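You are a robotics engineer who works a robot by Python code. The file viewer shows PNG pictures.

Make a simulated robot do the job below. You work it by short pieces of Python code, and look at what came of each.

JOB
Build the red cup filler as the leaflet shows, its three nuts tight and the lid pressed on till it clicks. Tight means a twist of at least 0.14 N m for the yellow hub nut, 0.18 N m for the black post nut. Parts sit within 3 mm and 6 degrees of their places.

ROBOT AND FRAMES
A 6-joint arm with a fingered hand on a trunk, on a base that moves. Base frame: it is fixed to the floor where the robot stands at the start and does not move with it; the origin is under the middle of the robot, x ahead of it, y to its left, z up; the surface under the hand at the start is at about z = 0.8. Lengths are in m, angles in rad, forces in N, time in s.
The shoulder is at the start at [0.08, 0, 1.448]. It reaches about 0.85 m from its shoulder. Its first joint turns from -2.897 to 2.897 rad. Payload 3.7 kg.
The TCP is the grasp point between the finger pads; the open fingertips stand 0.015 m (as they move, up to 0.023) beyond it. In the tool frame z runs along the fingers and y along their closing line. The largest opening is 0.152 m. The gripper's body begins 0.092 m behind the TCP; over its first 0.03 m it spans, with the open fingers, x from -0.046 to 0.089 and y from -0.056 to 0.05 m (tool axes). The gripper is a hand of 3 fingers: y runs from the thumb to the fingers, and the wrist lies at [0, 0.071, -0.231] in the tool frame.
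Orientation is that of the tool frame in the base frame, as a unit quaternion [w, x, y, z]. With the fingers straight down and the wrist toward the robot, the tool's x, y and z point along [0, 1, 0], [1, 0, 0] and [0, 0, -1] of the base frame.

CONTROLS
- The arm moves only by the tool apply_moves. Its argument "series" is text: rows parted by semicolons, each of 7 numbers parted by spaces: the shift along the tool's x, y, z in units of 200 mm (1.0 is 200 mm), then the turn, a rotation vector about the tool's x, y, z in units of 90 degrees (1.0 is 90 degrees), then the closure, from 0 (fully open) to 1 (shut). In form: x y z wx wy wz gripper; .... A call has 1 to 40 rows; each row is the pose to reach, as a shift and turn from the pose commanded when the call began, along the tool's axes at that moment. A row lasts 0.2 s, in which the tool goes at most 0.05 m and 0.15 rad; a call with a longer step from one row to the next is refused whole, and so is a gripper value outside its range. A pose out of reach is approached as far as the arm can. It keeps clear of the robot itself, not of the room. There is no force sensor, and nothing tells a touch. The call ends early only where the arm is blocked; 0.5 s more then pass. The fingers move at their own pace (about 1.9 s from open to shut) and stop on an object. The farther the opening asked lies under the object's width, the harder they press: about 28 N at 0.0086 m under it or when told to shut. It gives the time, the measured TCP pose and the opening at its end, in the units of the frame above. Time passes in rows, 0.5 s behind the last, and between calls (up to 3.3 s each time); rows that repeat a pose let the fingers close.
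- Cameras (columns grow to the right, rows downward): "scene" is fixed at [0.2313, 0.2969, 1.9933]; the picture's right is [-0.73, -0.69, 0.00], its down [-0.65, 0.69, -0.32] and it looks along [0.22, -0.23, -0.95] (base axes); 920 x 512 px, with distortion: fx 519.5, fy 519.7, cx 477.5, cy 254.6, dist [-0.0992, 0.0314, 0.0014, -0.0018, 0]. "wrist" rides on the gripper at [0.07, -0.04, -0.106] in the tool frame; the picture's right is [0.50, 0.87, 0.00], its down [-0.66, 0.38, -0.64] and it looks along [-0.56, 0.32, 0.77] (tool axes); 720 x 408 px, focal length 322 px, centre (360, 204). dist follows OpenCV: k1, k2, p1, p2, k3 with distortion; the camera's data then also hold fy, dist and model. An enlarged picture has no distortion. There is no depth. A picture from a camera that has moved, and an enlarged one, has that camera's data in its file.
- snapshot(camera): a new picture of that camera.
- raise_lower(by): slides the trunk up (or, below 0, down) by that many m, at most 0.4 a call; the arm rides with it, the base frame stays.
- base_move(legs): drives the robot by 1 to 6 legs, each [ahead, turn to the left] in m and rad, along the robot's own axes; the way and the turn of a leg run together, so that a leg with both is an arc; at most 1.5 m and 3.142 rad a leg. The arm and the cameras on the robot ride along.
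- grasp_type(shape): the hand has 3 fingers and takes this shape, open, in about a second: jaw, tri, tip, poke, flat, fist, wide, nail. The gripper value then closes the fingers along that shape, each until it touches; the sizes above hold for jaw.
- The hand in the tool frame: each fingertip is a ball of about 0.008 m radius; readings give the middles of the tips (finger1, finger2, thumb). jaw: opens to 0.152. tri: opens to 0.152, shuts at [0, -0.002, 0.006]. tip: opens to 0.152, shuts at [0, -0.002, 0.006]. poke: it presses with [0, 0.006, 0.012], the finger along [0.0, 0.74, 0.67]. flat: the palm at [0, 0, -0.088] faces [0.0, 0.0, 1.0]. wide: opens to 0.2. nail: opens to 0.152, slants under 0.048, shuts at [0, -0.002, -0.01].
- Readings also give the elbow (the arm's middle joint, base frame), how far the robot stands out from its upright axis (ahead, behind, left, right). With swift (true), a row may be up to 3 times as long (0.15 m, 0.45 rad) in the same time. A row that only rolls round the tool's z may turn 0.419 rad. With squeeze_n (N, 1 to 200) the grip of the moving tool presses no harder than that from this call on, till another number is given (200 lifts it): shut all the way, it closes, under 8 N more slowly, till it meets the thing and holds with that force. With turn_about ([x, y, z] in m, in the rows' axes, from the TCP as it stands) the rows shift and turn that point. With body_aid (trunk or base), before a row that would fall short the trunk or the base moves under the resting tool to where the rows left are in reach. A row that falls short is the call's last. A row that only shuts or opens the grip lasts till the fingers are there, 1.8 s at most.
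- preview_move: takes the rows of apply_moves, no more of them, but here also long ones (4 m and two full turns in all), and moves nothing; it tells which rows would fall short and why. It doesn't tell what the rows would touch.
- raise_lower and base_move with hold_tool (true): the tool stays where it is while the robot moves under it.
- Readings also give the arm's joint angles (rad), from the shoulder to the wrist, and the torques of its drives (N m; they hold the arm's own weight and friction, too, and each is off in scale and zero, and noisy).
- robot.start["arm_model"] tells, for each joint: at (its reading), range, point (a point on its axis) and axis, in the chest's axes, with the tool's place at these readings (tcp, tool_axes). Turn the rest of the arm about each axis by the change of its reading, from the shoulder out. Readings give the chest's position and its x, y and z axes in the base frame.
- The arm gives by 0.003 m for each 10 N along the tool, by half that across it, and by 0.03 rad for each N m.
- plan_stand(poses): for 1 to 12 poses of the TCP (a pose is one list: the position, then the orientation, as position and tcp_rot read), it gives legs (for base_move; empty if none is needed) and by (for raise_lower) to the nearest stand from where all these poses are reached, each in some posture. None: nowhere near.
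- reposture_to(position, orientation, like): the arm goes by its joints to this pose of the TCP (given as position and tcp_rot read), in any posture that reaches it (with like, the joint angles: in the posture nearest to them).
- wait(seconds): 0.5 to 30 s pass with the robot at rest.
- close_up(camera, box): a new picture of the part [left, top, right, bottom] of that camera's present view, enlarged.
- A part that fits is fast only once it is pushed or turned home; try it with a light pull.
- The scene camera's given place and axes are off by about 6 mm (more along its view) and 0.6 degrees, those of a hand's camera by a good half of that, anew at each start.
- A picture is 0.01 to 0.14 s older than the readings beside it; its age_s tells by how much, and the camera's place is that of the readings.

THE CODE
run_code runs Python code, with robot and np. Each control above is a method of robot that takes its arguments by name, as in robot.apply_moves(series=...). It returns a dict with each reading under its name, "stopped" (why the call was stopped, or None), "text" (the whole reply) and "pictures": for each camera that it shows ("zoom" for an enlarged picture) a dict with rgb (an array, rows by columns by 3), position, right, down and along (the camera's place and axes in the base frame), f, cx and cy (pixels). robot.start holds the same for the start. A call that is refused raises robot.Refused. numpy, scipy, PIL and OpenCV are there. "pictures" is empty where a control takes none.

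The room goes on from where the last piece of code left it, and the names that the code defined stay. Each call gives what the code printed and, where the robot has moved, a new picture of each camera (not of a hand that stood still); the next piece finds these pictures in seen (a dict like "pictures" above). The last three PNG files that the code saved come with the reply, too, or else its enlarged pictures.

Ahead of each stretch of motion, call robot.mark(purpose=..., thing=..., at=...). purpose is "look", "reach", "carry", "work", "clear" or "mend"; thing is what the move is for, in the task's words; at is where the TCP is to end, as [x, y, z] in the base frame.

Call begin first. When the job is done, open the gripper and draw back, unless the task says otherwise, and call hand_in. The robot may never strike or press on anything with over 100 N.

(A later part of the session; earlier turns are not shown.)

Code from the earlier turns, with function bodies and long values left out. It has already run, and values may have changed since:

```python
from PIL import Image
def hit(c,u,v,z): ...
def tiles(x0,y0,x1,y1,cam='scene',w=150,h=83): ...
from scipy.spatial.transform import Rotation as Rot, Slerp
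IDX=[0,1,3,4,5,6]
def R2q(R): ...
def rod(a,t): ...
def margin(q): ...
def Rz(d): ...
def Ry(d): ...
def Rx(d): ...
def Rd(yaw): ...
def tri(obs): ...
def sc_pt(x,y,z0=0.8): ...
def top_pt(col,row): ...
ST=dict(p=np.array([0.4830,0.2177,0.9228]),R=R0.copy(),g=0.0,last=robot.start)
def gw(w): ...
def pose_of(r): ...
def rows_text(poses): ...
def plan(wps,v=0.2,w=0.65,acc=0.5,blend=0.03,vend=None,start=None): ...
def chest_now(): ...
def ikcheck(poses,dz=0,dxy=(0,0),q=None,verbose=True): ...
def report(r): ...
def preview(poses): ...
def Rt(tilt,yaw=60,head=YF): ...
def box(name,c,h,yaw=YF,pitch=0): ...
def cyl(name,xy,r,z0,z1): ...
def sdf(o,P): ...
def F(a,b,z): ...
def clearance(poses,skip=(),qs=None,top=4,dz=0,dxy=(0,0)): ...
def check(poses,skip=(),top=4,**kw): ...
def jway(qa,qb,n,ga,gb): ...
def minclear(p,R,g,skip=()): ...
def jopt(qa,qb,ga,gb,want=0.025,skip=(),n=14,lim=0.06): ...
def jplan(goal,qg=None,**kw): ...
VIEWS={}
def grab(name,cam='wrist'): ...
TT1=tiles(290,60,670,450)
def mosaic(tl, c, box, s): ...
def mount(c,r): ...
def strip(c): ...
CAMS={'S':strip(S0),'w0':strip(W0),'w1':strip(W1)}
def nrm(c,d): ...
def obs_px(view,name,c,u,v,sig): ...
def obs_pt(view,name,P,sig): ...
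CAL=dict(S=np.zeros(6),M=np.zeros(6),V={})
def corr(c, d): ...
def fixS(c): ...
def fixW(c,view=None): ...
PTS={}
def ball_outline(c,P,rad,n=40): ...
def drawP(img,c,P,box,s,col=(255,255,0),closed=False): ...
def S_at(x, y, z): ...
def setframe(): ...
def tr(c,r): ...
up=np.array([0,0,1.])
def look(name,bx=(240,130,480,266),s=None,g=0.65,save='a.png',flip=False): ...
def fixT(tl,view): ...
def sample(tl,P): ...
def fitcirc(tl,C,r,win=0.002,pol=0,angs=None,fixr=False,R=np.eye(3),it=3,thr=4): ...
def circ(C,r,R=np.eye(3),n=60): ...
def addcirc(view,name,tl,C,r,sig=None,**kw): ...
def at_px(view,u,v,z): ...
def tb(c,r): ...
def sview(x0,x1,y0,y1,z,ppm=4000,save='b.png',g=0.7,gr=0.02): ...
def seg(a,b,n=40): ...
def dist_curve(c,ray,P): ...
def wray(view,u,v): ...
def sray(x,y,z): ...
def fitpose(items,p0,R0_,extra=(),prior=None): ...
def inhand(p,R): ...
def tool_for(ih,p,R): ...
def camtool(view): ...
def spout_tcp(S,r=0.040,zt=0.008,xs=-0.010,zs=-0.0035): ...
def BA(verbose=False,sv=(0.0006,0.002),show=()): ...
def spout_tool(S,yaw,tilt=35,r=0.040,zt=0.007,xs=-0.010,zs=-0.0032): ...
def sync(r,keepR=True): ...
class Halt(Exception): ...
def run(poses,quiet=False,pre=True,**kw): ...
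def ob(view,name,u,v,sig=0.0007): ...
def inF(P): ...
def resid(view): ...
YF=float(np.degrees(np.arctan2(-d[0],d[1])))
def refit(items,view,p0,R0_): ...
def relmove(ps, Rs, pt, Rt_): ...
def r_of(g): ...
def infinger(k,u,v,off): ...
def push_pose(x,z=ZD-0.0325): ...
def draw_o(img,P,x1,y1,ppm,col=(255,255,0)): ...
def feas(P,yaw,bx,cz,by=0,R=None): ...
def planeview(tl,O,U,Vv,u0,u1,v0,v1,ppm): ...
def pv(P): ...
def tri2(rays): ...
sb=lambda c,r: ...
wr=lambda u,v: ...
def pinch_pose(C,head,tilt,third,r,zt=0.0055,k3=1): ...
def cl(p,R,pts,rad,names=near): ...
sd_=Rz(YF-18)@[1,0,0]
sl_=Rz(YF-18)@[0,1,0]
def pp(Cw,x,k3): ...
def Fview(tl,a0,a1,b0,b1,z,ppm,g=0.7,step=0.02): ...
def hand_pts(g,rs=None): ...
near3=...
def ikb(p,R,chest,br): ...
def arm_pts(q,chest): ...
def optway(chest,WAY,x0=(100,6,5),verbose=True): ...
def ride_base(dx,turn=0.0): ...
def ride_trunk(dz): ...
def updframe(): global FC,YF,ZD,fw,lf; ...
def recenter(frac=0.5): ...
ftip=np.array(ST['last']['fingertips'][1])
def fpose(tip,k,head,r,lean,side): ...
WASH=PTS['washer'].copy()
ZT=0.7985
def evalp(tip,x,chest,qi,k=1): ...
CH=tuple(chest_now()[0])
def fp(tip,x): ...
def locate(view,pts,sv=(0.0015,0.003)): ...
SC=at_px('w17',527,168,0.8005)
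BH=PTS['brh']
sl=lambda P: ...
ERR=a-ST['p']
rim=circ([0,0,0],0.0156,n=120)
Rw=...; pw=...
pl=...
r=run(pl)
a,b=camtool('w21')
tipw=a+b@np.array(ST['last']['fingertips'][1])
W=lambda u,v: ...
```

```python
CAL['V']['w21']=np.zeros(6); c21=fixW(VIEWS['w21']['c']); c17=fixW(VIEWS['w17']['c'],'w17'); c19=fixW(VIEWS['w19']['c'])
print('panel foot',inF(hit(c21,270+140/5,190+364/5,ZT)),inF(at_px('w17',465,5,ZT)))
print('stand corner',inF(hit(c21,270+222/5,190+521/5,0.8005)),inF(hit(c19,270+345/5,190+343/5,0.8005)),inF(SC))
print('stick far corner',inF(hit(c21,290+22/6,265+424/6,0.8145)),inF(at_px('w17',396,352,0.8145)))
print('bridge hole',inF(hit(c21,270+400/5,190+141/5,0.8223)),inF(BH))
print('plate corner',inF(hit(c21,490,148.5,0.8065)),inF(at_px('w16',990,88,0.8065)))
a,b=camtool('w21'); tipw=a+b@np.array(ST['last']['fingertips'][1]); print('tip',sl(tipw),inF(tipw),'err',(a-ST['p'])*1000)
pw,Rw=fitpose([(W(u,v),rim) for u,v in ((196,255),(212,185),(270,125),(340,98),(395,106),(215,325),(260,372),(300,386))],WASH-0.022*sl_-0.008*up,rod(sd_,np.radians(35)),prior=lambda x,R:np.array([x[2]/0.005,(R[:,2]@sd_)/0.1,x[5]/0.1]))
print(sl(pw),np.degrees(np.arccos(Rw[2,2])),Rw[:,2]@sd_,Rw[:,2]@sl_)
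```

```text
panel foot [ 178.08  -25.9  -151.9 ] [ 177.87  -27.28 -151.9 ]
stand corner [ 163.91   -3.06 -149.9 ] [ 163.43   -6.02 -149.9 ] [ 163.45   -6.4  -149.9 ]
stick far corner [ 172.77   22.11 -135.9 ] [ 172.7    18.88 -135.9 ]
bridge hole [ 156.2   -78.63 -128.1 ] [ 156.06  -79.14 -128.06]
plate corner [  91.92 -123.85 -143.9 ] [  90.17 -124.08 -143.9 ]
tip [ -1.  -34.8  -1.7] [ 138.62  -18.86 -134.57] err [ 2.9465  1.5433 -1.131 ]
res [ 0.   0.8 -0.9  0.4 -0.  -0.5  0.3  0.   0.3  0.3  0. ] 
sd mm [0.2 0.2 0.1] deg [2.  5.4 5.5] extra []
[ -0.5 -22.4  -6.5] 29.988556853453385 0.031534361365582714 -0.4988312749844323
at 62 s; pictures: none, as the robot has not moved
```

```python
ERR=a-ST['p']
w0=WASH-0.0005*sd_
pl=plan([(*fp(w0-0.026*sl_+0.009*up,(103,9,0)),None,0.04),(*fp(w0-0.008*sl_+0.0125*up,(104,5,6)),None,0.04),(*fp(w0+0.001*sl_+0.010*up,(105,5,7)),None,0.025),(*fp(w0+0.0005*sl_+0.005*up,(105,5,7)),None,0.02),
 (*fp(w0-0.012*sl_+0.0048*up,(105,6,5)),None,0.03),(*fp(w0-0.027*sl_+0.002*up,(103,10,-1)),None,0.03)],v=0.035,w=0.25,blend=0.002); check(pl)
robot.mark(purpose='mend',thing='washer',at=[float(x) for x in pl[-1][0]])
r=run(pl); print(r['fingertips'],r['joint torques'])
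img=look('w22',(290,235,410,345),6,save='a.png',g=0.5)
```

```text
rows 13 ik err 0.0000 margin 0.21 end q [ 0.11  0.15  1.35 -0.43 -0.81 -2.75] max dq 0.04
clear: postC 5mm(forearm,row 6), deck 10mm(palm,row 3), bridge 12mm(f2.0,row 10), table 14mm(f1.0,row 12)
t 64.9 pos [ 0.6384 -0.1015  0.8396] err mm [ 2.1 -1.8 -1.4] rot err deg [ 0.28 -0.06 -0.1 ] w 0.1504 stopped None
[[0.0727, 0.0423, 0.0057], [-0.0727, 0.0422, 0.0057], [-0.0003, -0.0842, 0.0061]] [-0.71, 11.11, 1.0, 3.07, -0.48, 0.62, 0.02]
w22 mount [ 0.0682 -0.0404 -0.1049]
at 65 s; pictures: scene, wrist, a.png
```

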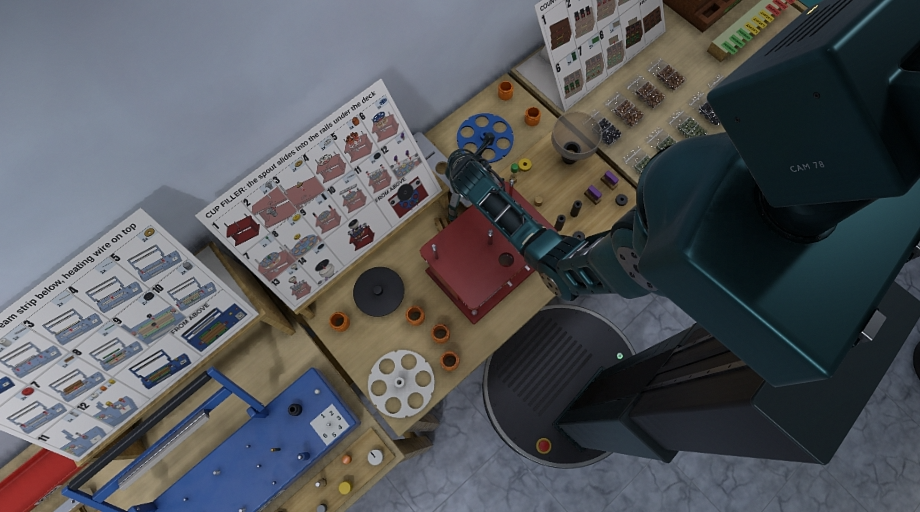

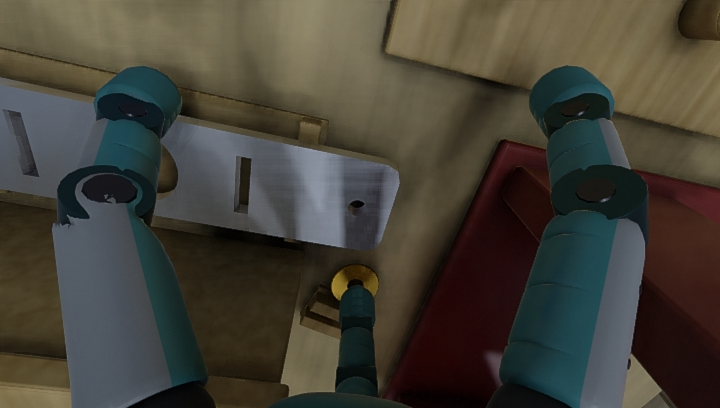

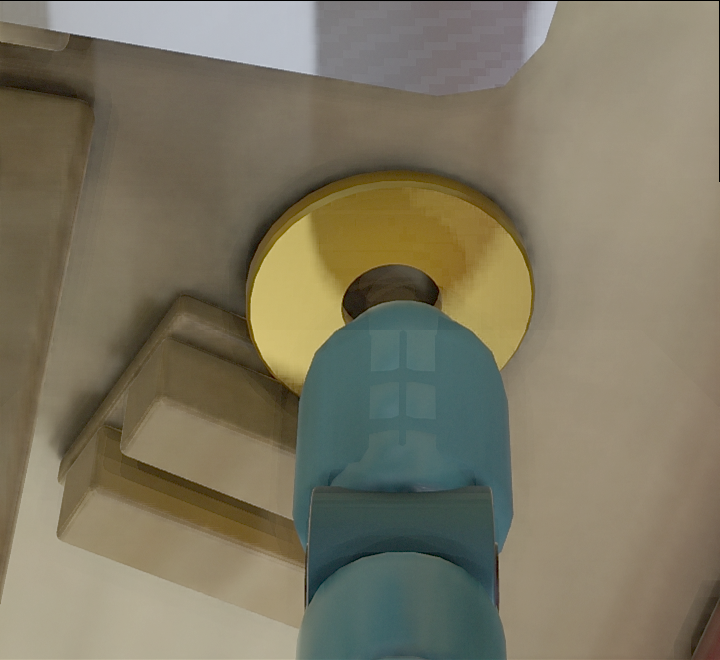

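```python
a,b=camtool('w22'); ERR=0.5*(a-ST['p'])+0.5*(np.array(ST['last']['position'])-ST['p']); print('err',(a-ST['p'])*1000,ERR*1000)
W=lambda u,v: wray('w22',u,v); hole_=circ([0,0,0],0.0055,n=60)
pw,Rw=fitpose([(W(u,v),rim) for u,v in ((250,300),(262,255),(320,197),(390,180),(470,199),(520,252),(532,295),(520,340),(265,355))]+[(W(392,264),hole_),(W(342,305),hole_),(W(441,300),hole_)],WASH-0.028*sl_-0.015*up,np.eye(3),prior=lambda x,R:np.array([x[2]/0.001,(R[:,2]@sd_)/0.03,x[5]/0.1]))
print(inF(pw),pw,np.degrees(np.arccos(Rw[2,2])))
box('wstand',WASH*[1,1,0]+0.003*sl_+[0,0,0.8065],[0.02,0.0135,0.008],YF-18)
zt=ZT+0.0055; s0=inF(pw)/1000
WAY2=[(s0[0],s0[1],zt+0.0012),(0.129,-0.031,zt),(0.118,-0.05,zt),(0.1155,-0.085,zt),(0.118,-0.112,zt),(0.132,-0.128,zt),(0.15,-0.131,zt),(0.172,-0.134,zt),(0.188,-0.147,zt)]
o_=optway(CH,WAY2,x0=(103,11,-3))
```

```text
err [ 2.7642  0.0802 -2.1912] [ 2.4288 -0.8522 -1.8151]
res [ 0.1  0.2  1.   0.5  0.1 -0.6  0.6 -0.2 -0.4 -2.  -0.2  0.3  0.2  1.5 -0. ] 
sd mm [0.1 0.7 0.7] deg [1.7 1.3 5.6] extra []
[ 142.21   -8.51 -147.6 ] [ 0.6273 -0.0141  0.8028] 9.35833156687499
   (np.float64(0.14221), np.float64(-0.00851)) [97.  8. -2.] clear 9.6 bridge:f2.0 margin 0.43 [ 0.09  0.18  1.26 -0.5  -0.82 -2.57]
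   (0.129, -0.031) [99. 10. -6.] clear 12.0 deck:palm margin 0.29 [ 0.13  0.19  1.25 -0.47 -0.85 -2.71]
   (0.118, -0.05) [107.  19.  -9.] clear 10.4 bridge:f1.1 margin 0.17 [ 0.08  0.17  1.28 -0.56 -0.83 -2.83]
   (0.1155, -0.085) [104.  22. -12.] clear 9.8 bridge:f1.1 margin 0.17 [ 0.13  0.19  1.24 -0.63 -0.84 -2.84]
   (0.118, -0.112) [111.  30. -12.] clear 9.2 bridge:f1.1 margin 0.07 [ 0.13  0.15  1.27 -0.71 -0.7  -2.93]
   (0.132, -0.128) [ 95.  19. -16.] clear 9.2 bridge:f1.1 margin 0.20 [ 0.25  0.37  0.99 -0.61 -0.87 -2.8 ]
   (0.15, -0.131) [ 93.  21. -14.] clear 11.6 tray:f1.0 margin 0.31 [ 0.24  0.4   0.93 -0.7  -0.84 -2.69]
   (0.172, -0.134) [85. 15. -8.] clear 11.7 bstick:f1.0 margin 0.45 [ 0.3   0.42  0.9  -0.65 -0.8  -2.55]
   (0.188, -0.147) [85. 15. -8.] clear 12.0 bdisc:f2.0 margin 0.49 [ 0.33  0.5   0.75 -0.68 -0.74 -2.51]
at 65 s; pictures: none, as the robot has not moved
```

```python
XS=[(100,9,-2),(101,12,-6),(103,18,-9),(103,22,-12),(102,24,-13),(97,21,-14),(93,20,-13),(88,17,-10),(85,15,-8)]
wp=[(*fp(F(*WAY2[0])+0.006*up,XS[0]),None,0.025),(*fp(F(*WAY2[0])+0.0005*up,XS[0]),None,0.012)]+[(*fp(F(*w_),x_),None,0.04) for w_,x_ in zip(WAY2[1:],XS[1:])]
def shifted(pl): return [(p+ERR,R,g) for p,R,g in pl]
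plall=plan(wp,v=0.04,w=0.2,blend=0.004); check(shifted(plall),skip=('table','wstand'),top=6)
pl=plan(wp[:4],v=0.04,w=0.2,blend=0.003)
robot.mark(purpose='work',thing='washer',at=[float(x) for x in wp[-1][0]])
r=run(pl); print(r['fingertips'],r['joint torques'])
img=look('w23',(290,235,410,345),6,save='a.png',g=0.5)
```

```text
rows 29 ik err 0.0000 margin 0.16 end q [ 0.33  0.52  0.72 -0.7  -0.73 -2.5 ] max dq 0.06
clear: postR -3mm(forearm,row 20), bridge 3mm(f1.1,row 19), deck 8mm(palm,row 10), postC 8mm(forearm,row 10), shelf 9mm(palm,row 4), tray 10mm(f1.0,row 24)
t 67.6 pos [ 0.6181 -0.1256  0.8402] err mm [3.7 3.9 3.2] rot err deg [ 2.03  0.04 -0.27] w 0.1508 stopped None
[[0.0727, 0.0423, 0.0057], [-0.074, 0.0435, 0.0054], [-0.0003, -0.0842, 0.0061]] [0.17, 5.78, 1.09, -0.61, -1.32, -0.08, -0.67]
w23 mount [ 0.0691 -0.0413 -0.1041]
at 68 s; pictures: scene, wrist, a.png
```

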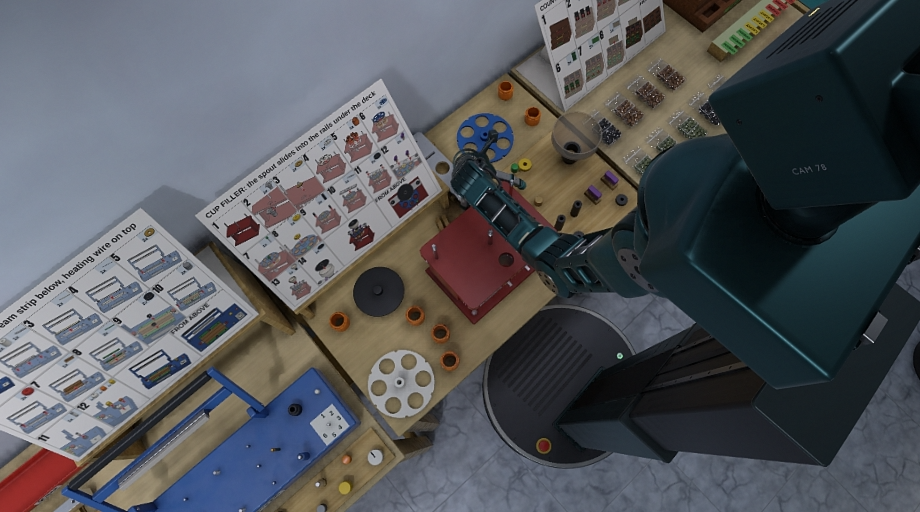

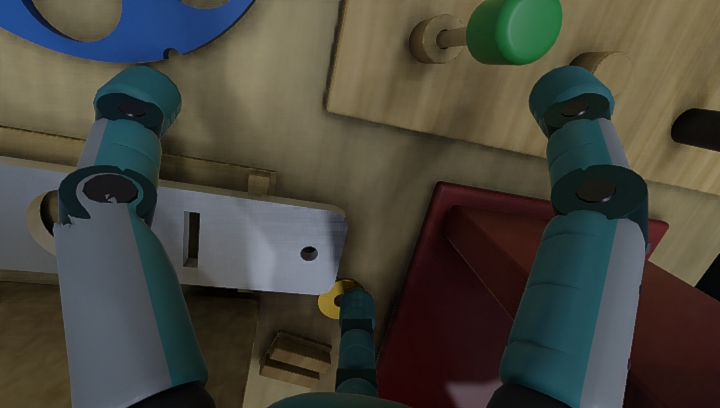

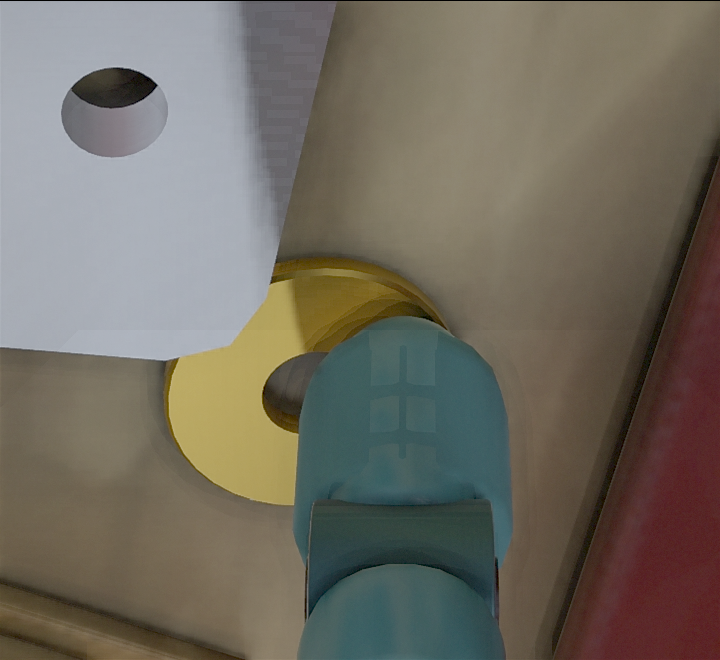

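```python
def setview_from_reading(view):
    p,R=pose_of(VIEWS[view]['r']); c=CAMS[view]; Rc=Rot.from_matrix(np.stack([c['right'],c['down'],c['along']],1)).as_matrix()
    print('picture pose minus reading',(camtool(view)[0]-p)*1000,np.degrees(Rot.from_matrix(camtool(view)[1]@R.T).as_rotvec()))
setview_from_reading('w23')
V=VIEWS['w23']; c23=fixW(V['c'])
print('bridge hole',inF(at_px('w23',114,112,0.8223)),inF(BH),'plate corner',inF(hit(c23,438,182,0.8065)),'tray corner',inF(hit(c23,328,110,0.8085)))
C,rr,fr,_=fitcirc(fixT(V['tl'],'w23'),at_px('w23',312,392,ZT+0.003),0.0156,win=0.003,fixr=True); print('washer',inF(C),fr)
for u,v in ((168,395),(320,270),(285,504),(262,395)): print(inF(at_px('w23',u,v,ZT+0.003)))
p,R=pose_of(ST['last']); print('tip',inF(p+R@np.array(ST['last']['fingertips'][1])),'cmd',inF(ST['p']+ERR+ST['R']@ftip))
```

```text
picture pose minus reading [ 1.3392  0.5477 -1.5749] [-0.0445 -0.0818 -0.0644]
bridge hole [ 156.77  -79.31 -128.1 ] [ 156.06  -79.14 -128.06] plate corner [  92.34 -124.45 -143.9 ] tray corner [ 159.29 -150.31 -141.9 ]
washer [ 127.49  -33.97 -148.9 ] 0.55
[ 143.11  -32.35 -148.9 ]
[ 130.22  -50.02 -148.9 ]
[ 127.67  -18.66 -148.9 ]
[ 133.12  -33.31 -148.9 ]
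tip [ 118.55  -42.59 -138.55] cmd [ 118.   -50.  -146.4]
at 68 s; pictures: none, as the robot has not moved
```

```python
zw_=ZT+0.003
pl=plan([(*fp(F(0.119,-0.044,zw_+0.0125),(103,17,-9)),None,0.03),(*fp(F(0.1285,-0.0275,zw_+0.0125),(101,12,-6)),None,0.04),(*fp(F(0.1285,-0.0275,zw_+0.0062),(101,12,-6)),None,0.015)],v=0.04,w=0.25,blend=0.002); check(shifted(pl),skip=('table',))
r=run(pl); print(r['fingertips'],r['joint torques'])
img=look('w24',(290,235,410,345),6,save='a.png',g=0.5)
def tipnow(k=1):
    p,R=pose_of(ST['last']); return p+R@np.array(ST['last']['fingertips'][k])
print(inF(tipnow()))
```

```text
rows 7 ik err 0.0000 margin 0.22 end q [ 0.11  0.19  1.27 -0.49 -0.86 -2.72] max dq 0.03
clear: deck 8mm(palm,row 0), postC 11mm(forearm,row 0), bridge 11mm(f1.0,row 0), shelf 17mm(palm,row 6)
t 69.3 pos [ 0.6245 -0.1104  0.8323] err mm [ 2.8  1.2 -0.3] rot err deg [0.14 0.2  0.24] w 0.1508 stopped None
[[0.0727, 0.0423, 0.0057], [-0.0738, 0.0436, 0.0061], [-0.0003, -0.0842, 0.0061]] [-0.77, 10.47, 0.9, 2.47, -0.66, 0.29, -0.09]
w24 mount [ 0.0701 -0.0406 -0.1047]
[ 127.5   -24.36 -141.42]
at 69 s; pictures: scene, wrist, a.png
```

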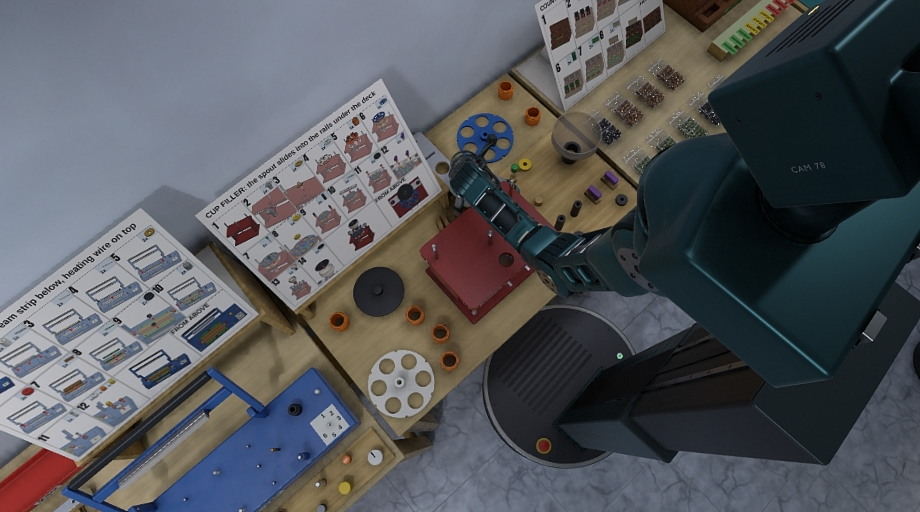

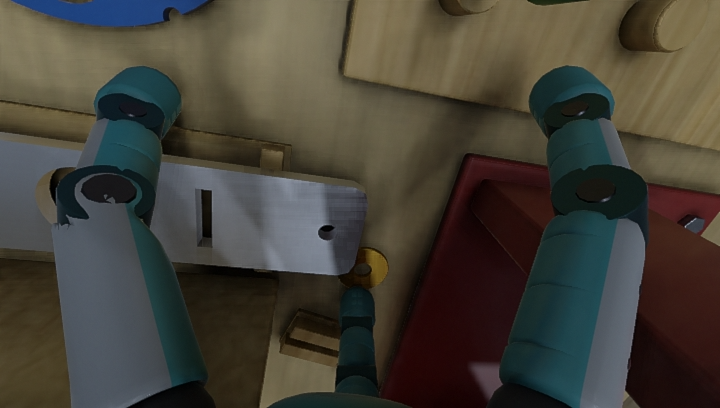

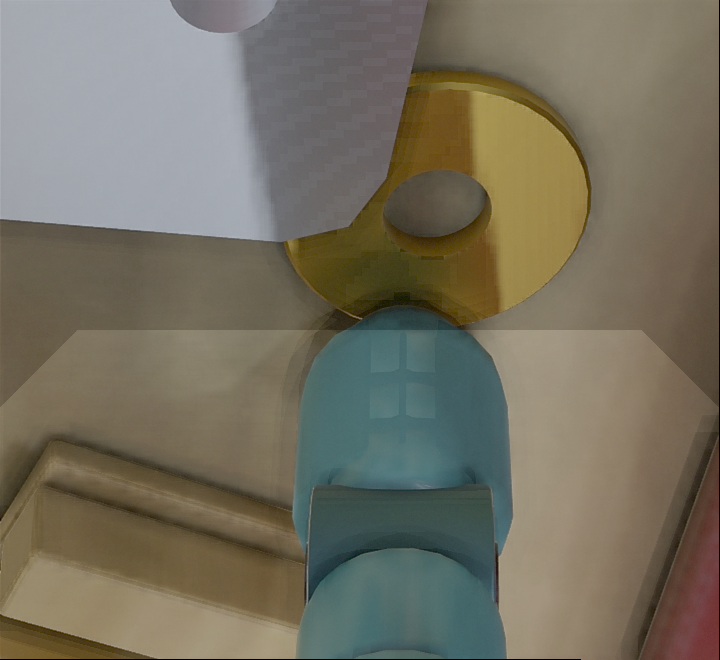

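```python
V=VIEWS['w24']
C,rr,fr,_=fitcirc(fixT(V['tl'],'w24'),at_px('w24',437,212,zw_),0.0055,win=0.002,fixr=True); print('washer',inF(C),fr,inF(at_px('w24',437,213,zw_)))
a,b=camtool('w24'); print('tip by cam',inF(a+b@np.array(ST['last']['fingertips'][1])))
wc=inF(at_px('w24',437,213,zw_))/1000
ERR=np.array([0.0022,0.0008,-0.0014])
t0=np.array([wc[0]+0.001,wc[1]+0.0065])
wp=[(*fp(F(0.127,-0.0265,zw_+0.011),(101,12,-6)),None,0.025),(*fp(F(*t0,zw_+0.011),(102,14,-7)),None,0.03),(*fp(F(*t0,zw_+0.0055),(102,14,-7)),None,0.015)]
pl=plan(wp,v=0.03,w=0.25,blend=0.002); r=run(pl); print(inF(tipnow()),r['joint torques'])
img=look('w25',(290,235,410,345),6,save='a.png',g=0.5)
```

```text
washer [ 128.4   -41.88 -148.9 ] 0.8833333333333333 [ 128.47  -41.91 -148.9 ]
tip by cam [ 128.39  -24.26 -142.3 ]
t 70.7 pos [ 0.6274 -0.118   0.8355] err mm [3.1 2.  1.3] rot err deg [ 0.64  0.11 -0.21] w 0.1508 stopped None
[ 129.97  -31.98 -139.8 ] [-0.62, 9.87, 0.95, 2.06, -0.6, 0.13, -0.06]
w25 mount [ 0.0704 -0.0395 -0.1041]
at 71 s; pictures: scene, wrist, a.png
```

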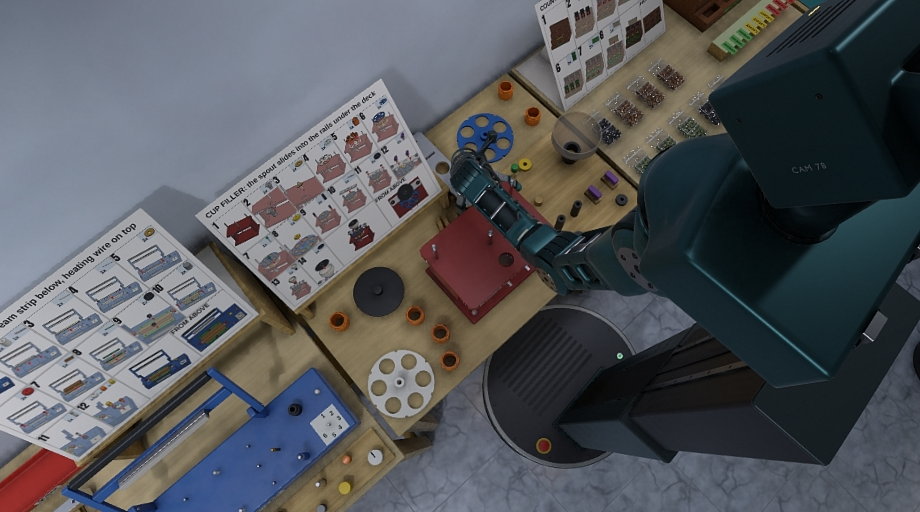

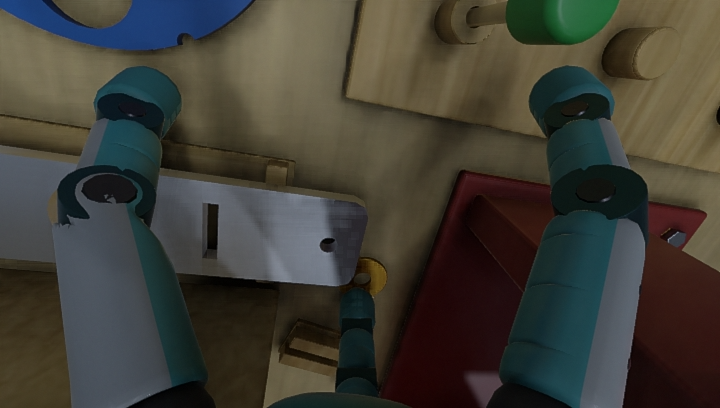

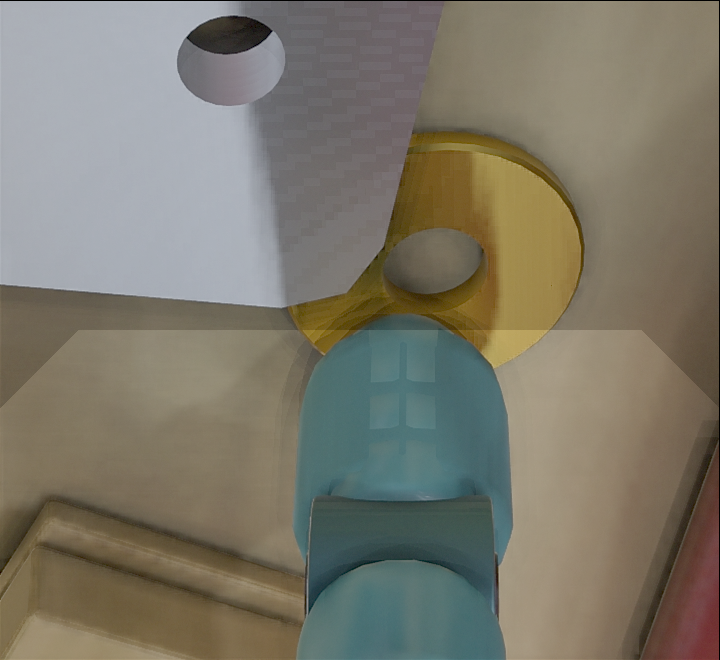

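```python
zt=zw_+0.0062
wp=[(*fp(F(0.118,-0.05,zt),(103,18,-9)),None,0.06),(*fp(F(0.1145,-0.08,zt),(104,22,-12)),None,0.07),(*fp(F(0.1155,-0.108,zt),(105,24,-14)),None,0.07)]
pl=plan(wp,v=0.07,w=0.35,blend=0.006); check(shifted(pl),skip=('table',),top=5)
r=run(pl); print(inF(tipnow()),r['joint torques'])
img=look('w26',(290,235,410,345),6,save='a.png',g=0.5)
```

```text
rows 6 ik err 0.0000 margin 0.08 end q [ 0.18  0.22  1.21 -0.62 -0.82 -2.92] max dq 0.04
clear: postR 7mm(forearm,row 5), deck 8mm(palm,row 1), bridge 9mm(f1.0,row 0), pin 11mm(f0.1,row 3), postC 11mm(forearm,row 1)
t 72.3 pos [ 0.6169 -0.185   0.8494] err mm [ 2.8 -1.4  1.9] rot err deg [0.2  0.24 0.09] w 0.151 stopped None
[ 116.71 -111.33 -139.9 ] [-1.13, 10.63, 0.99, 3.03, -0.78, 0.41, 0.12]
w26 mount [ 0.0683 -0.0402 -0.1038]
at 72 s; pictures: scene, wrist, a.png
```

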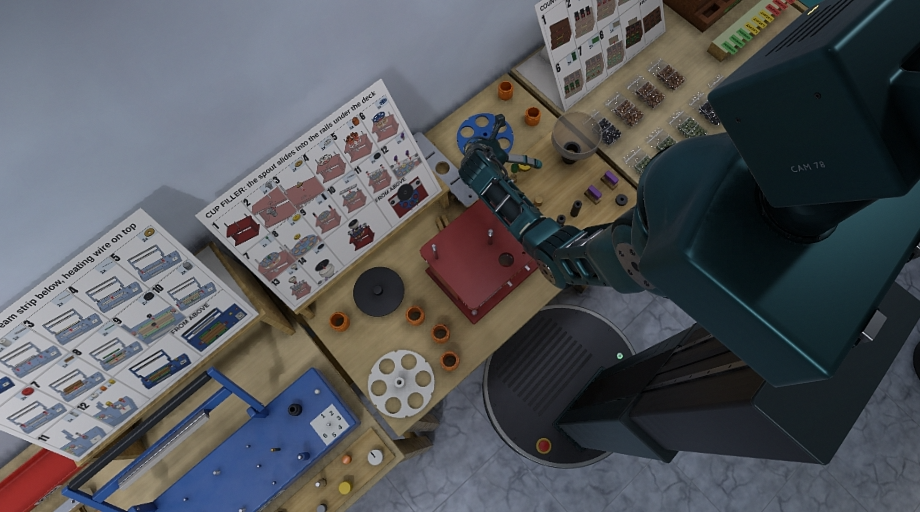

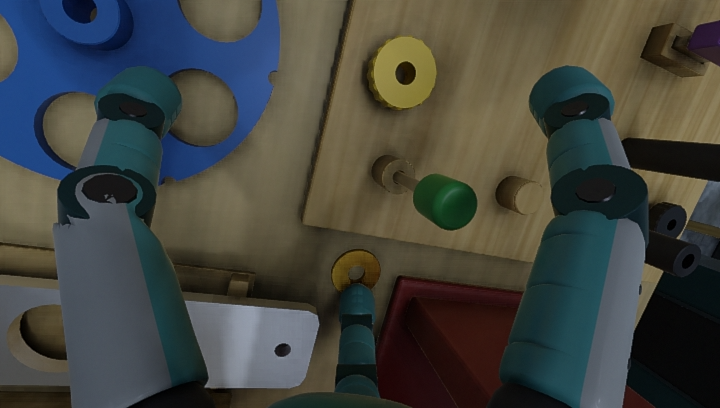

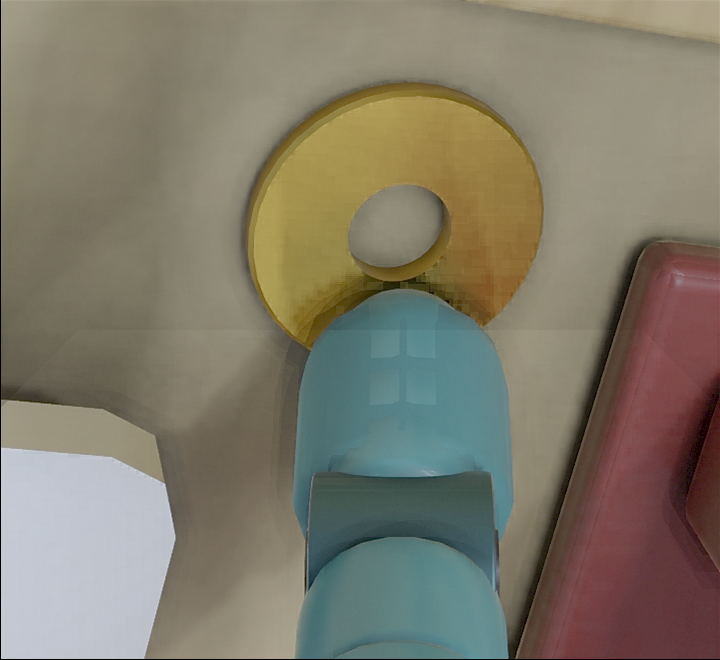

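```python
V=VIEWS['w26']; wc=inF(at_px('w26',399,232,zw_))/1000; print(wc,'plate corner',inF(at_px('w26',645,245,0.8065)))
c26=fixW(V['c']); print('tray corner',inF(hit(c26,304,222,0.8085)),'stand corner',inF(hit(c26,256,273,0.801)),'pin holder',inF(hit(c26,398,177,0.8285)))
zt=zw_+0.0062
WAY3=[(wc[0]-0.008,wc[1]-0.001,zt),(0.127,-0.132,zt),(0.157,-0.1325,zt),(0.168,-0.138,zt),(0.181,-0.150,zt)]
box('tray',F(0.0095,-0.277,ZT+0.005),[0.15,0.1265,0.005],YF); box('bstick',F(0.1865,-0.08,ZT+0.008),[0.006,0.035,0.008],YF)
o_=optway(CH,WAY3,x0=(104,22,-14))
```

```text
[ 0.1189 -0.1219 -0.1489] plate corner [  93.63 -126.24 -143.9 ]
tray corner [ 159.26 -151.91 -141.9 ] stand corner [ 178.59 -114.41 -149.4 ] pin holder [ 121.24 -189.69 -121.9 ]
   (np.float64(0.11088), np.float64(-0.12290999999999999)) [100.  26. -18.] clear 13.2 plate:f1.0 margin 0.15 [ 0.17  0.27  1.14 -0.7  -0.9  -2.85]
   (0.127, -0.132) [102.  26. -18.] clear 10.1 tray:f1.0 margin 0.12 [ 0.19  0.32  1.06 -0.7  -0.84 -2.88]
   (0.157, -0.1325) [104.  27. -17.] clear 9.7 tray:f1.0 margin 0.17 [ 0.18  0.42  0.89 -0.74 -0.77 -2.83]
   (0.168, -0.138) [106.  27. -17.] clear 7.1 tray:f1.0 margin 0.15 [ 0.19  0.45  0.83 -0.74 -0.71 -2.86]
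   (0.181, -0.15) [106.  27. -17.] clear 13.9 tray:f1.0 margin 0.19 [ 0.22  0.53  0.69 -0.78 -0.65 -2.81]
at 72 s; pictures: none, as the robot has not moved
```

```python
X3=(102,26,-18); zt=zw_+0.0057; ERR=np.array([0.0022,-0.0003,-0.0012])
wp=[(*fp(F(0.1155,-0.110,zw_+0.0135),(105,24,-14)),None,0.025),(*fp(F(0.111,-0.1225,zw_+0.0135),X3),None,0.035),(*fp(F(0.111,-0.1225,zt),X3),None,0.015)]
pl=plan(wp,v=0.035,w=0.25,blend=0.002)
wp=[(*fp(F(0.128,-0.131,zt),X3),None,0.05),(*fp(F(0.157,-0.1315,zt),(102,26,-17)),None,0.06)]
pl+=plan(wp,v=0.06,w=0.3,blend=0.005,start=pl[-1]); check(shifted(pl),skip=('table',),top=5)
r=run(pl); print(inF(tipnow()),r['joint torques'])
img=look('w27',(280,235,410,345),6,save='a.png',g=0.5)
```

```text
rows 11 ik err 0.0000 margin 0.06 end q [ 0.2   0.43  0.87 -0.75 -0.77 -2.8 ] max dq 0.07
clear: postR 6mm(forearm,row 5), bhub 8mm(f2.0,row 8), bridge 9mm(f1.1,row 7), tray 11mm(f1.0,row 10), plate 13mm(f1.0,row 5)
t 75.0 pos [ 0.6533 -0.2071  0.8505] err mm [0.9 1.5 1.8] rot err deg [1.56 0.82 0.4 ] w 0.151 stopped None
[ 155.46 -129.8  -138.25] [-1.35, 11.21, 0.99, 1.31, -0.28, 1.11, 0.53]
w27 mount [ 0.0702 -0.0401 -0.1056]
at 75 s; pictures: scene, wrist, a.png
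```

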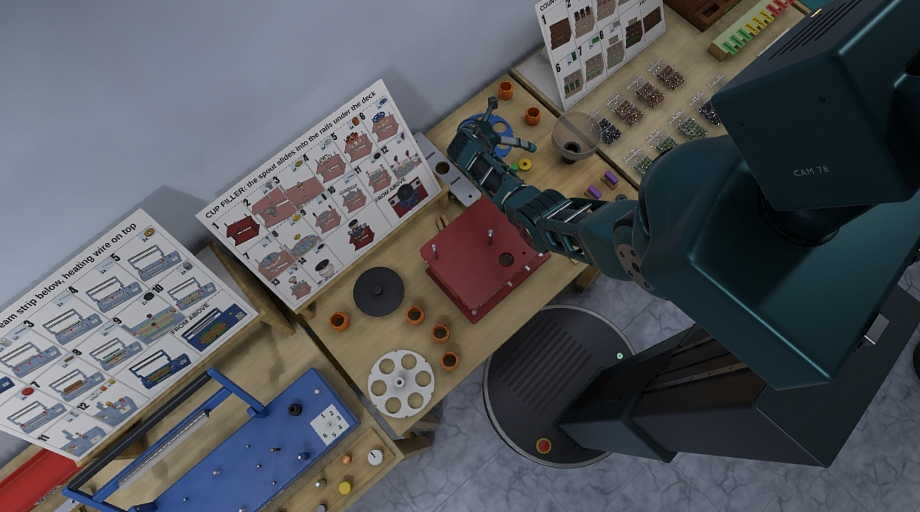

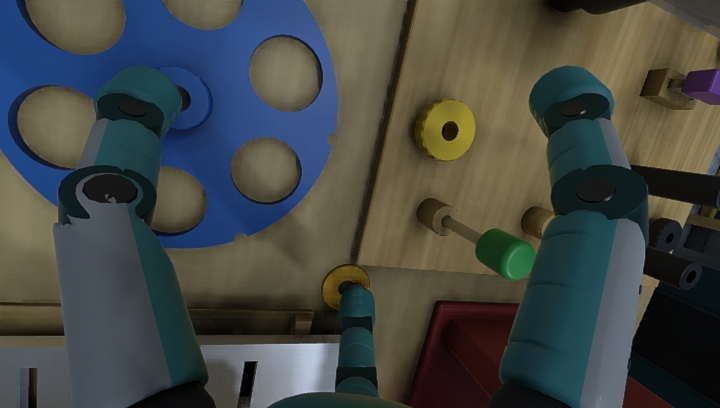

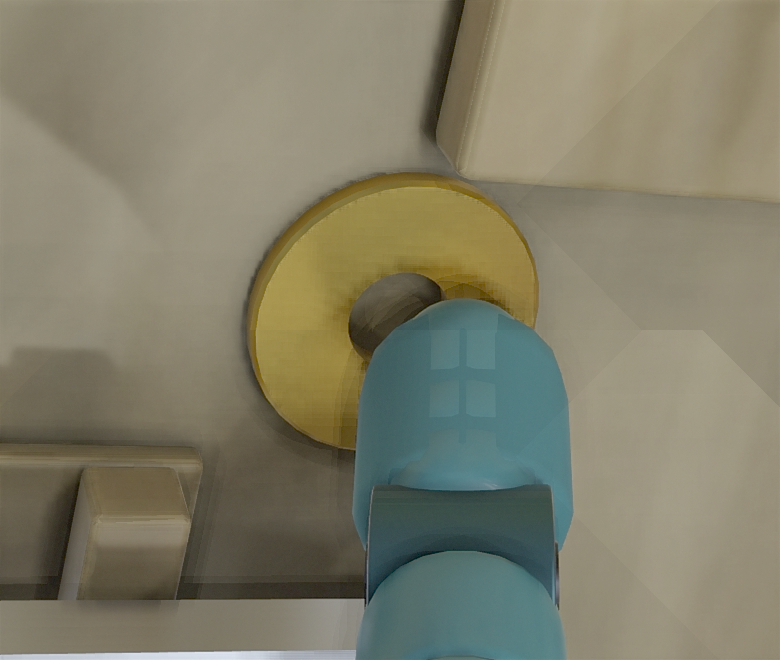

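```python
wc=inF(at_px('w27',397,318,zw_))/1000; print(wc,'tray',inF(at_px('w27',437,145,ZT)),'stand',inF(at_px('w27',202,448,0.801)))
tc=np.array([0.157,-0.1315]); lag=tc-inF(tipnow())[:2]/1000; print(lag)
off=tc-wc[:2]
zt=zw_+0.0072
wp=[(*fp(F(*(np.array([0.173,-0.135])+off),zt),(102,26,-16)),None,0.05),(*fp(F(*(np.array([0.1865,-0.146])+off),zt),(102,26,-16)),None,0.05)]
pl=plan(wp,v=0.05,w=0.3,blend=0.004)
pl+=plan([(*fp(F(*(np.array([0.186,-0.1455])+off),zt+0.02),(102,26,-16)),None,0.04)],start=pl[-1]); check(shifted(pl),skip=('table',),top=5)
r=run(pl); print(inF(tipnow()),r['joint torques'])
img=look('w28',(270,205,420,345),6,save='a.png',g=0.5)
```

```text
[ 0.1594 -0.1293 -0.1489] tray [ 158.12 -148.13 -151.9 ] stand [ 177.61 -112.9  -149.4 ]
[ 0.0015 -0.0017]
rows 7 ik err 0.0000 margin 0.15 end q [ 0.23  0.51  0.82 -0.71 -0.76 -2.85] max dq 0.07
clear: tray 8mm(f1.0,row 0), bhub 10mm(f2.0,row 0), bstick 11mm(f1.0,row 0), bridge 13mm(f1.1,row 0), postR 24mm(forearm,row 0)
t 76.8 pos [ 0.6769 -0.2273  0.8678] err mm [-0.  -0.4 -2.6] rot err deg [-0.07  0.2  -0.17] w 0.1503 stopped None
[ 181.5  -148.96 -122.54] [-1.04, 17.33, 1.04, 2.62, -0.79, 0.36, 0.08]
w28 mount [ 0.069  -0.0413 -0.1054]
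at 77 s; pictures: scene, wrist, a.png
```

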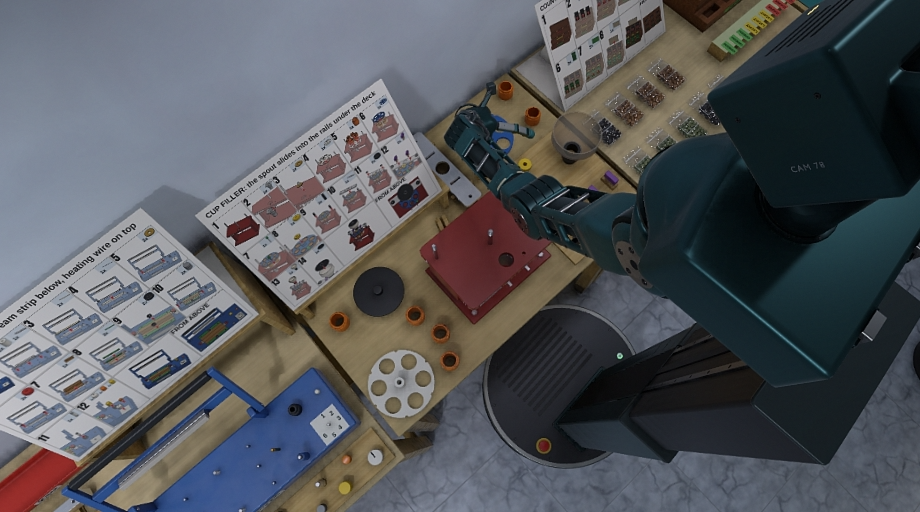

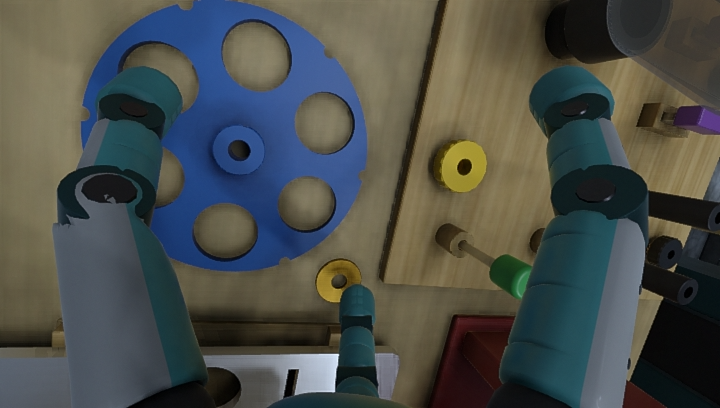

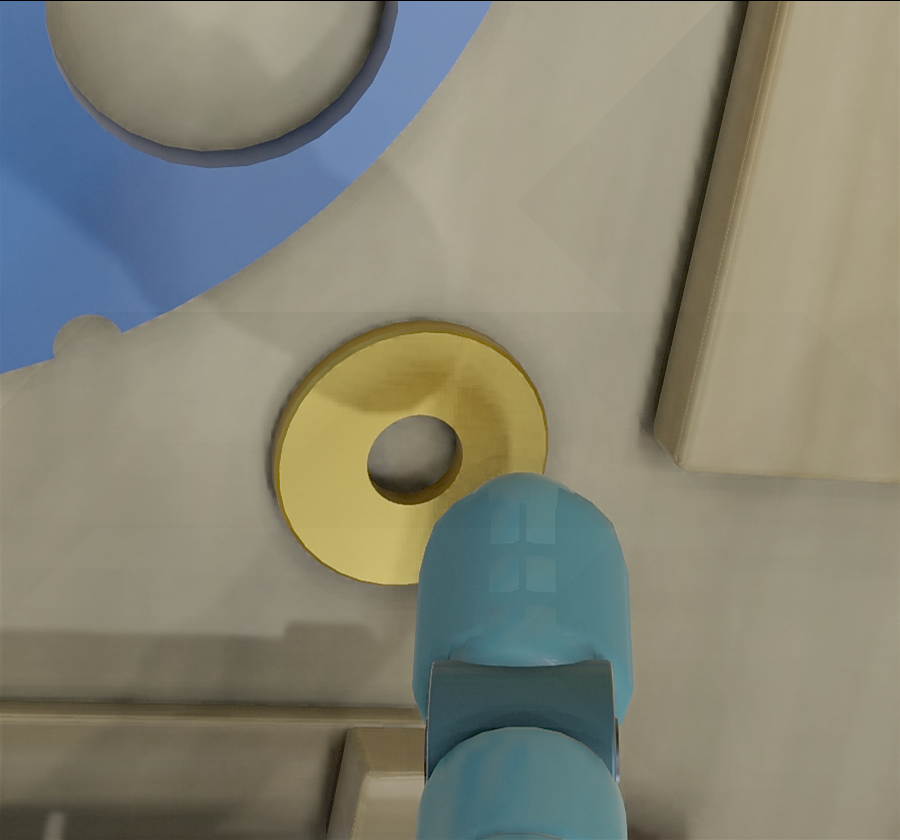

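```python
V=VIEWS['w28']; T28=V['tl']; WN=at_px('w28',415,460,zw_)
extra=tiles(180,90,540,260,'wrist',120,68); VIEWS['w28']['tl']=T28+extra; T28=VIEWS['w28']['tl']; c28=fixW(V['c'])
addcirc('w28','bhub',T28,hit(c28,239,150,PTS['bhub'][2]),0.0054,pol=1,win=0.002)
addcirc('w28','ynut',T28,hit(c28,465,166.5,PTS['ynut'][2]),0.0053,pol=1,win=0.002); addcirc('S','ynut',TT1,PTS['ynut'],0.0053,pol=1,win=0.002)
ob('w28','trayc',680,463,0.002); 
BA(show=('bhub','ynut','brh')); resid('w28'); print(CAL['V']['w28']); updframe()
WN,rr,fr,_=fitcirc(fixT(T28,'w28'),at_px('w28',415,460,zw_),0.0055,win=0.001,fixr=True); print('washer',WN,inF(WN),fr)
cyl('bdisc',PTS['bhub'],0.075,ZT,ZT+0.006); cyl('bhub',PTS['bhub'],0.013,ZT,PTS['bhub'][2])
for yawF in (80,90,100):
    R=Rd(yawF+YF); pts,rad,nm=hand_pts(0,[0.029]*3); p=np.r_[WN[:2],ZT+0.012]
    print(yawF,cl(p,R,pts,rad,near3),[ (cz,ikb(np.r_[WN[:2],ZT],R,(CH[0],CH[1],cz),-1)[0][IDX].round(2)) for cz in (1.39,1.36)])
for bx_ in (0.142,0.1,0.07):
    print(bx_,[(z_,[y for y in range(60,180,10) if feas((0.486,0.005,z_),y,bx_,1.473)[0]]) for z_ in (0.955,1.04,1.06)])
```

```text
w28 bhub [ 0.7295 -0.2379  0.8196] r 0.0055 inl 1.00
w28 ynut [ 0.5968 -0.2419  0.8236] r 0.0053 inl 1.00
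S ynut [ 0.5967 -0.2429  0.8236] r 0.0053 inl 1.00
cost 94.6 n 206 S [ 0.0002 -0.0069  0.0192  0.004  -0.0105  0.001 ] 
M [ 0.0011 -0.0036 -0.0069  0.0013  0.0003  0.0014] sd [0.0003 0.0009 0.001  0.0015 0.0018 0.0015]
bhub [ 0.7296 -0.2387  0.8189] [0.6 0.7 1.2]
brh [ 0.6355 -0.0855  0.8215] [0.5 0.5 1.2]
ynut [ 0.5966 -0.2427  0.823 ] [0.6 0.6 1.1]
w28 bhub(-0.0,0.0) ynut(0.0,-0.0) trayc(-0.0,-0.0)
[-0.     -0.0002 -0.0002  0.0004  0.     -0.0003]
frame [0.4862 0.0055] -4.484110959698553 0.9496366866030134
washer [ 0.663  -0.1553  0.8015] [ 188.89 -146.45 -148.14] 1.0
80 (np.float64(0.0023465486241835178), 'bridge', np.int64(4)) [(1.39, array([ 0.19,  0.58,  0.76, -0.7 , -1.43, -1.37])), (1.36, array([ 0.19,  0.54,  0.95, -0.7 , -1.55, -1.47]))]
90 (np.float64(0.003101484348161645), 'bdisc', np.int64(25)) [(1.39, array([ 0.19,  0.52,  0.87, -0.71, -1.36, -1.54])), (1.36, array([ 0.19,  0.49,  1.04, -0.7 , -1.47, -1.63]))]
100 (np.float64(-0.0005678345498120099), 'bdisc', np.int64(25)) [(1.39, array([ 0.19,  0.47,  0.96, -0.7 , -1.28, -1.7 ])), (1.36, array([ 0.19,  0.44,  1.12, -0.68, -1.38, -1.79]))]
0.142 [(0.955, [100, 110, 120, 130, 140, 150, 160]), (1.04, [120, 130, 140, 150, 160, 170]), (1.06, [130, 140, 150, 160, 170])]
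0.1 [(0.955, [100, 110, 120, 130, 140, 150, 160, 170]), (1.04, [120, 130, 140, 150, 160, 170]), (1.06, [130, 140, 150, 160])]
0.07 [(0.955, [90, 100, 110, 120, 130, 140, 150, 160, 170]), (1.04, [120, 130, 140, 150, 160, 170]), (1.06, [120, 130, 140, 150, 160])]
at 77 s; pictures: 546_zoom.png, 547_zoom.png, 548_zoom.png
```

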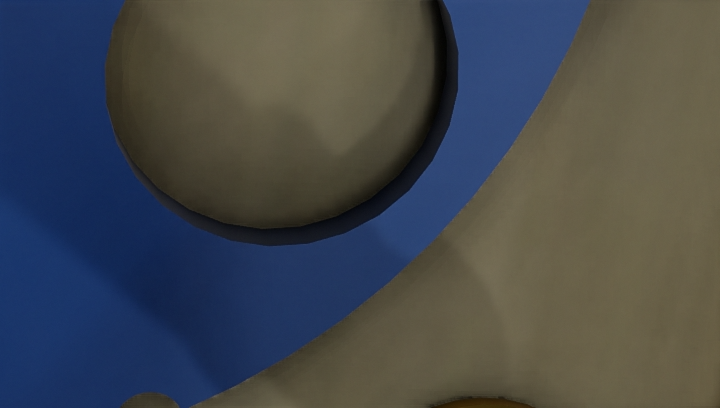

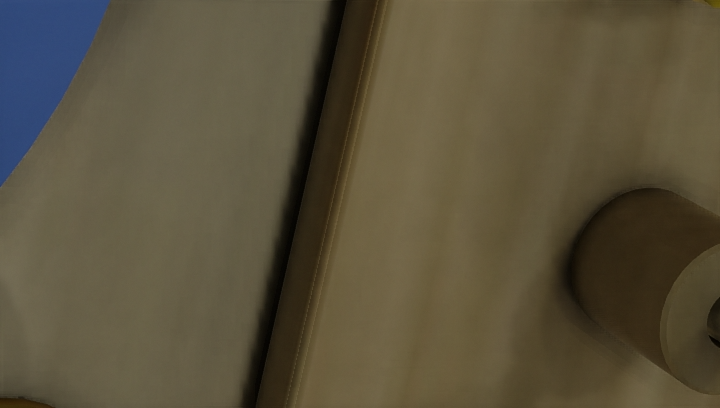

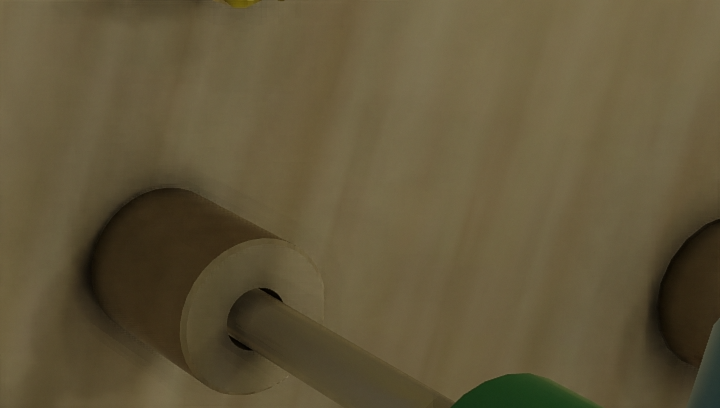

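```python
def nopic(): Image.fromarray(np.zeros((8,8,3),np.uint8)).save('x.png')
RN=Rd(86+YF)
robot.mark(purpose='reach',thing='washer',at=[float(WN[0]),float(WN[1]),0.8])
r=robot.grasp_type(shape='nail'); ST['last']=r; print(r['fingertips'],r['width']); ST['g']=0.0
hov=np.r_[WN[:2],0.885]-[0.0015,0,0]
pl=plan([(ST['p']+[0,0.02,0.022],Rot.from_rotvec(0.3*Rot.from_matrix(RN@ST['R'].T).as_rotvec()).as_matrix()@ST['R'],0.25),(hov,RN,gw(0.0425))],blend=0.02); check(pl,top=5)
r=run(pl); print(r['fingertips'],r['width'])
r=ride_trunk(-0.055)
img=look('w29',(220,70,500,260),4.5,save='a.png',g=0.55)
```

```text
[[0.0727, 0.0423, 0.0057], [-0.073, 0.0418, 0.0062], [-0.0003, -0.0842, 0.0061]] 0.1509
rows 14 ik err 0.0000 margin 0.18 end q [ 0.2   0.5   1.02 -0.7  -1.5  -1.57] max dq 0.12
clear: pin 12mm(f0.0,row 6), table 26mm(f1.0,row 0), tray 28mm(f1.0,row 0), bstick 28mm(f1.0,row 0), bridge 33mm(f1.0,row 0)
t 80.9 pos [ 0.6649 -0.1554  0.8824] err mm [ 3.4 -0.1 -2.6] rot err deg [-0.12 -0.11 -0.01] w 0.0461 stopped None
[[0.0263, 0.0152, -0.0095], [-0.0258, 0.0145, -0.0099], [-0.0007, -0.0309, -0.0086]] 0.0461
t 82.1 pos [ 0.6644 -0.1551  0.8282] err mm [ 2.9  0.2 -3.5] rot err deg [-0.23  0.02  0.11] w 0.0419 stopped None
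chest [0.1462 0.0005 1.3942]
w29 mount [ 0.0708 -0.0406 -0.1046]
at 82 s; pictures: scene, wrist, a.png
```

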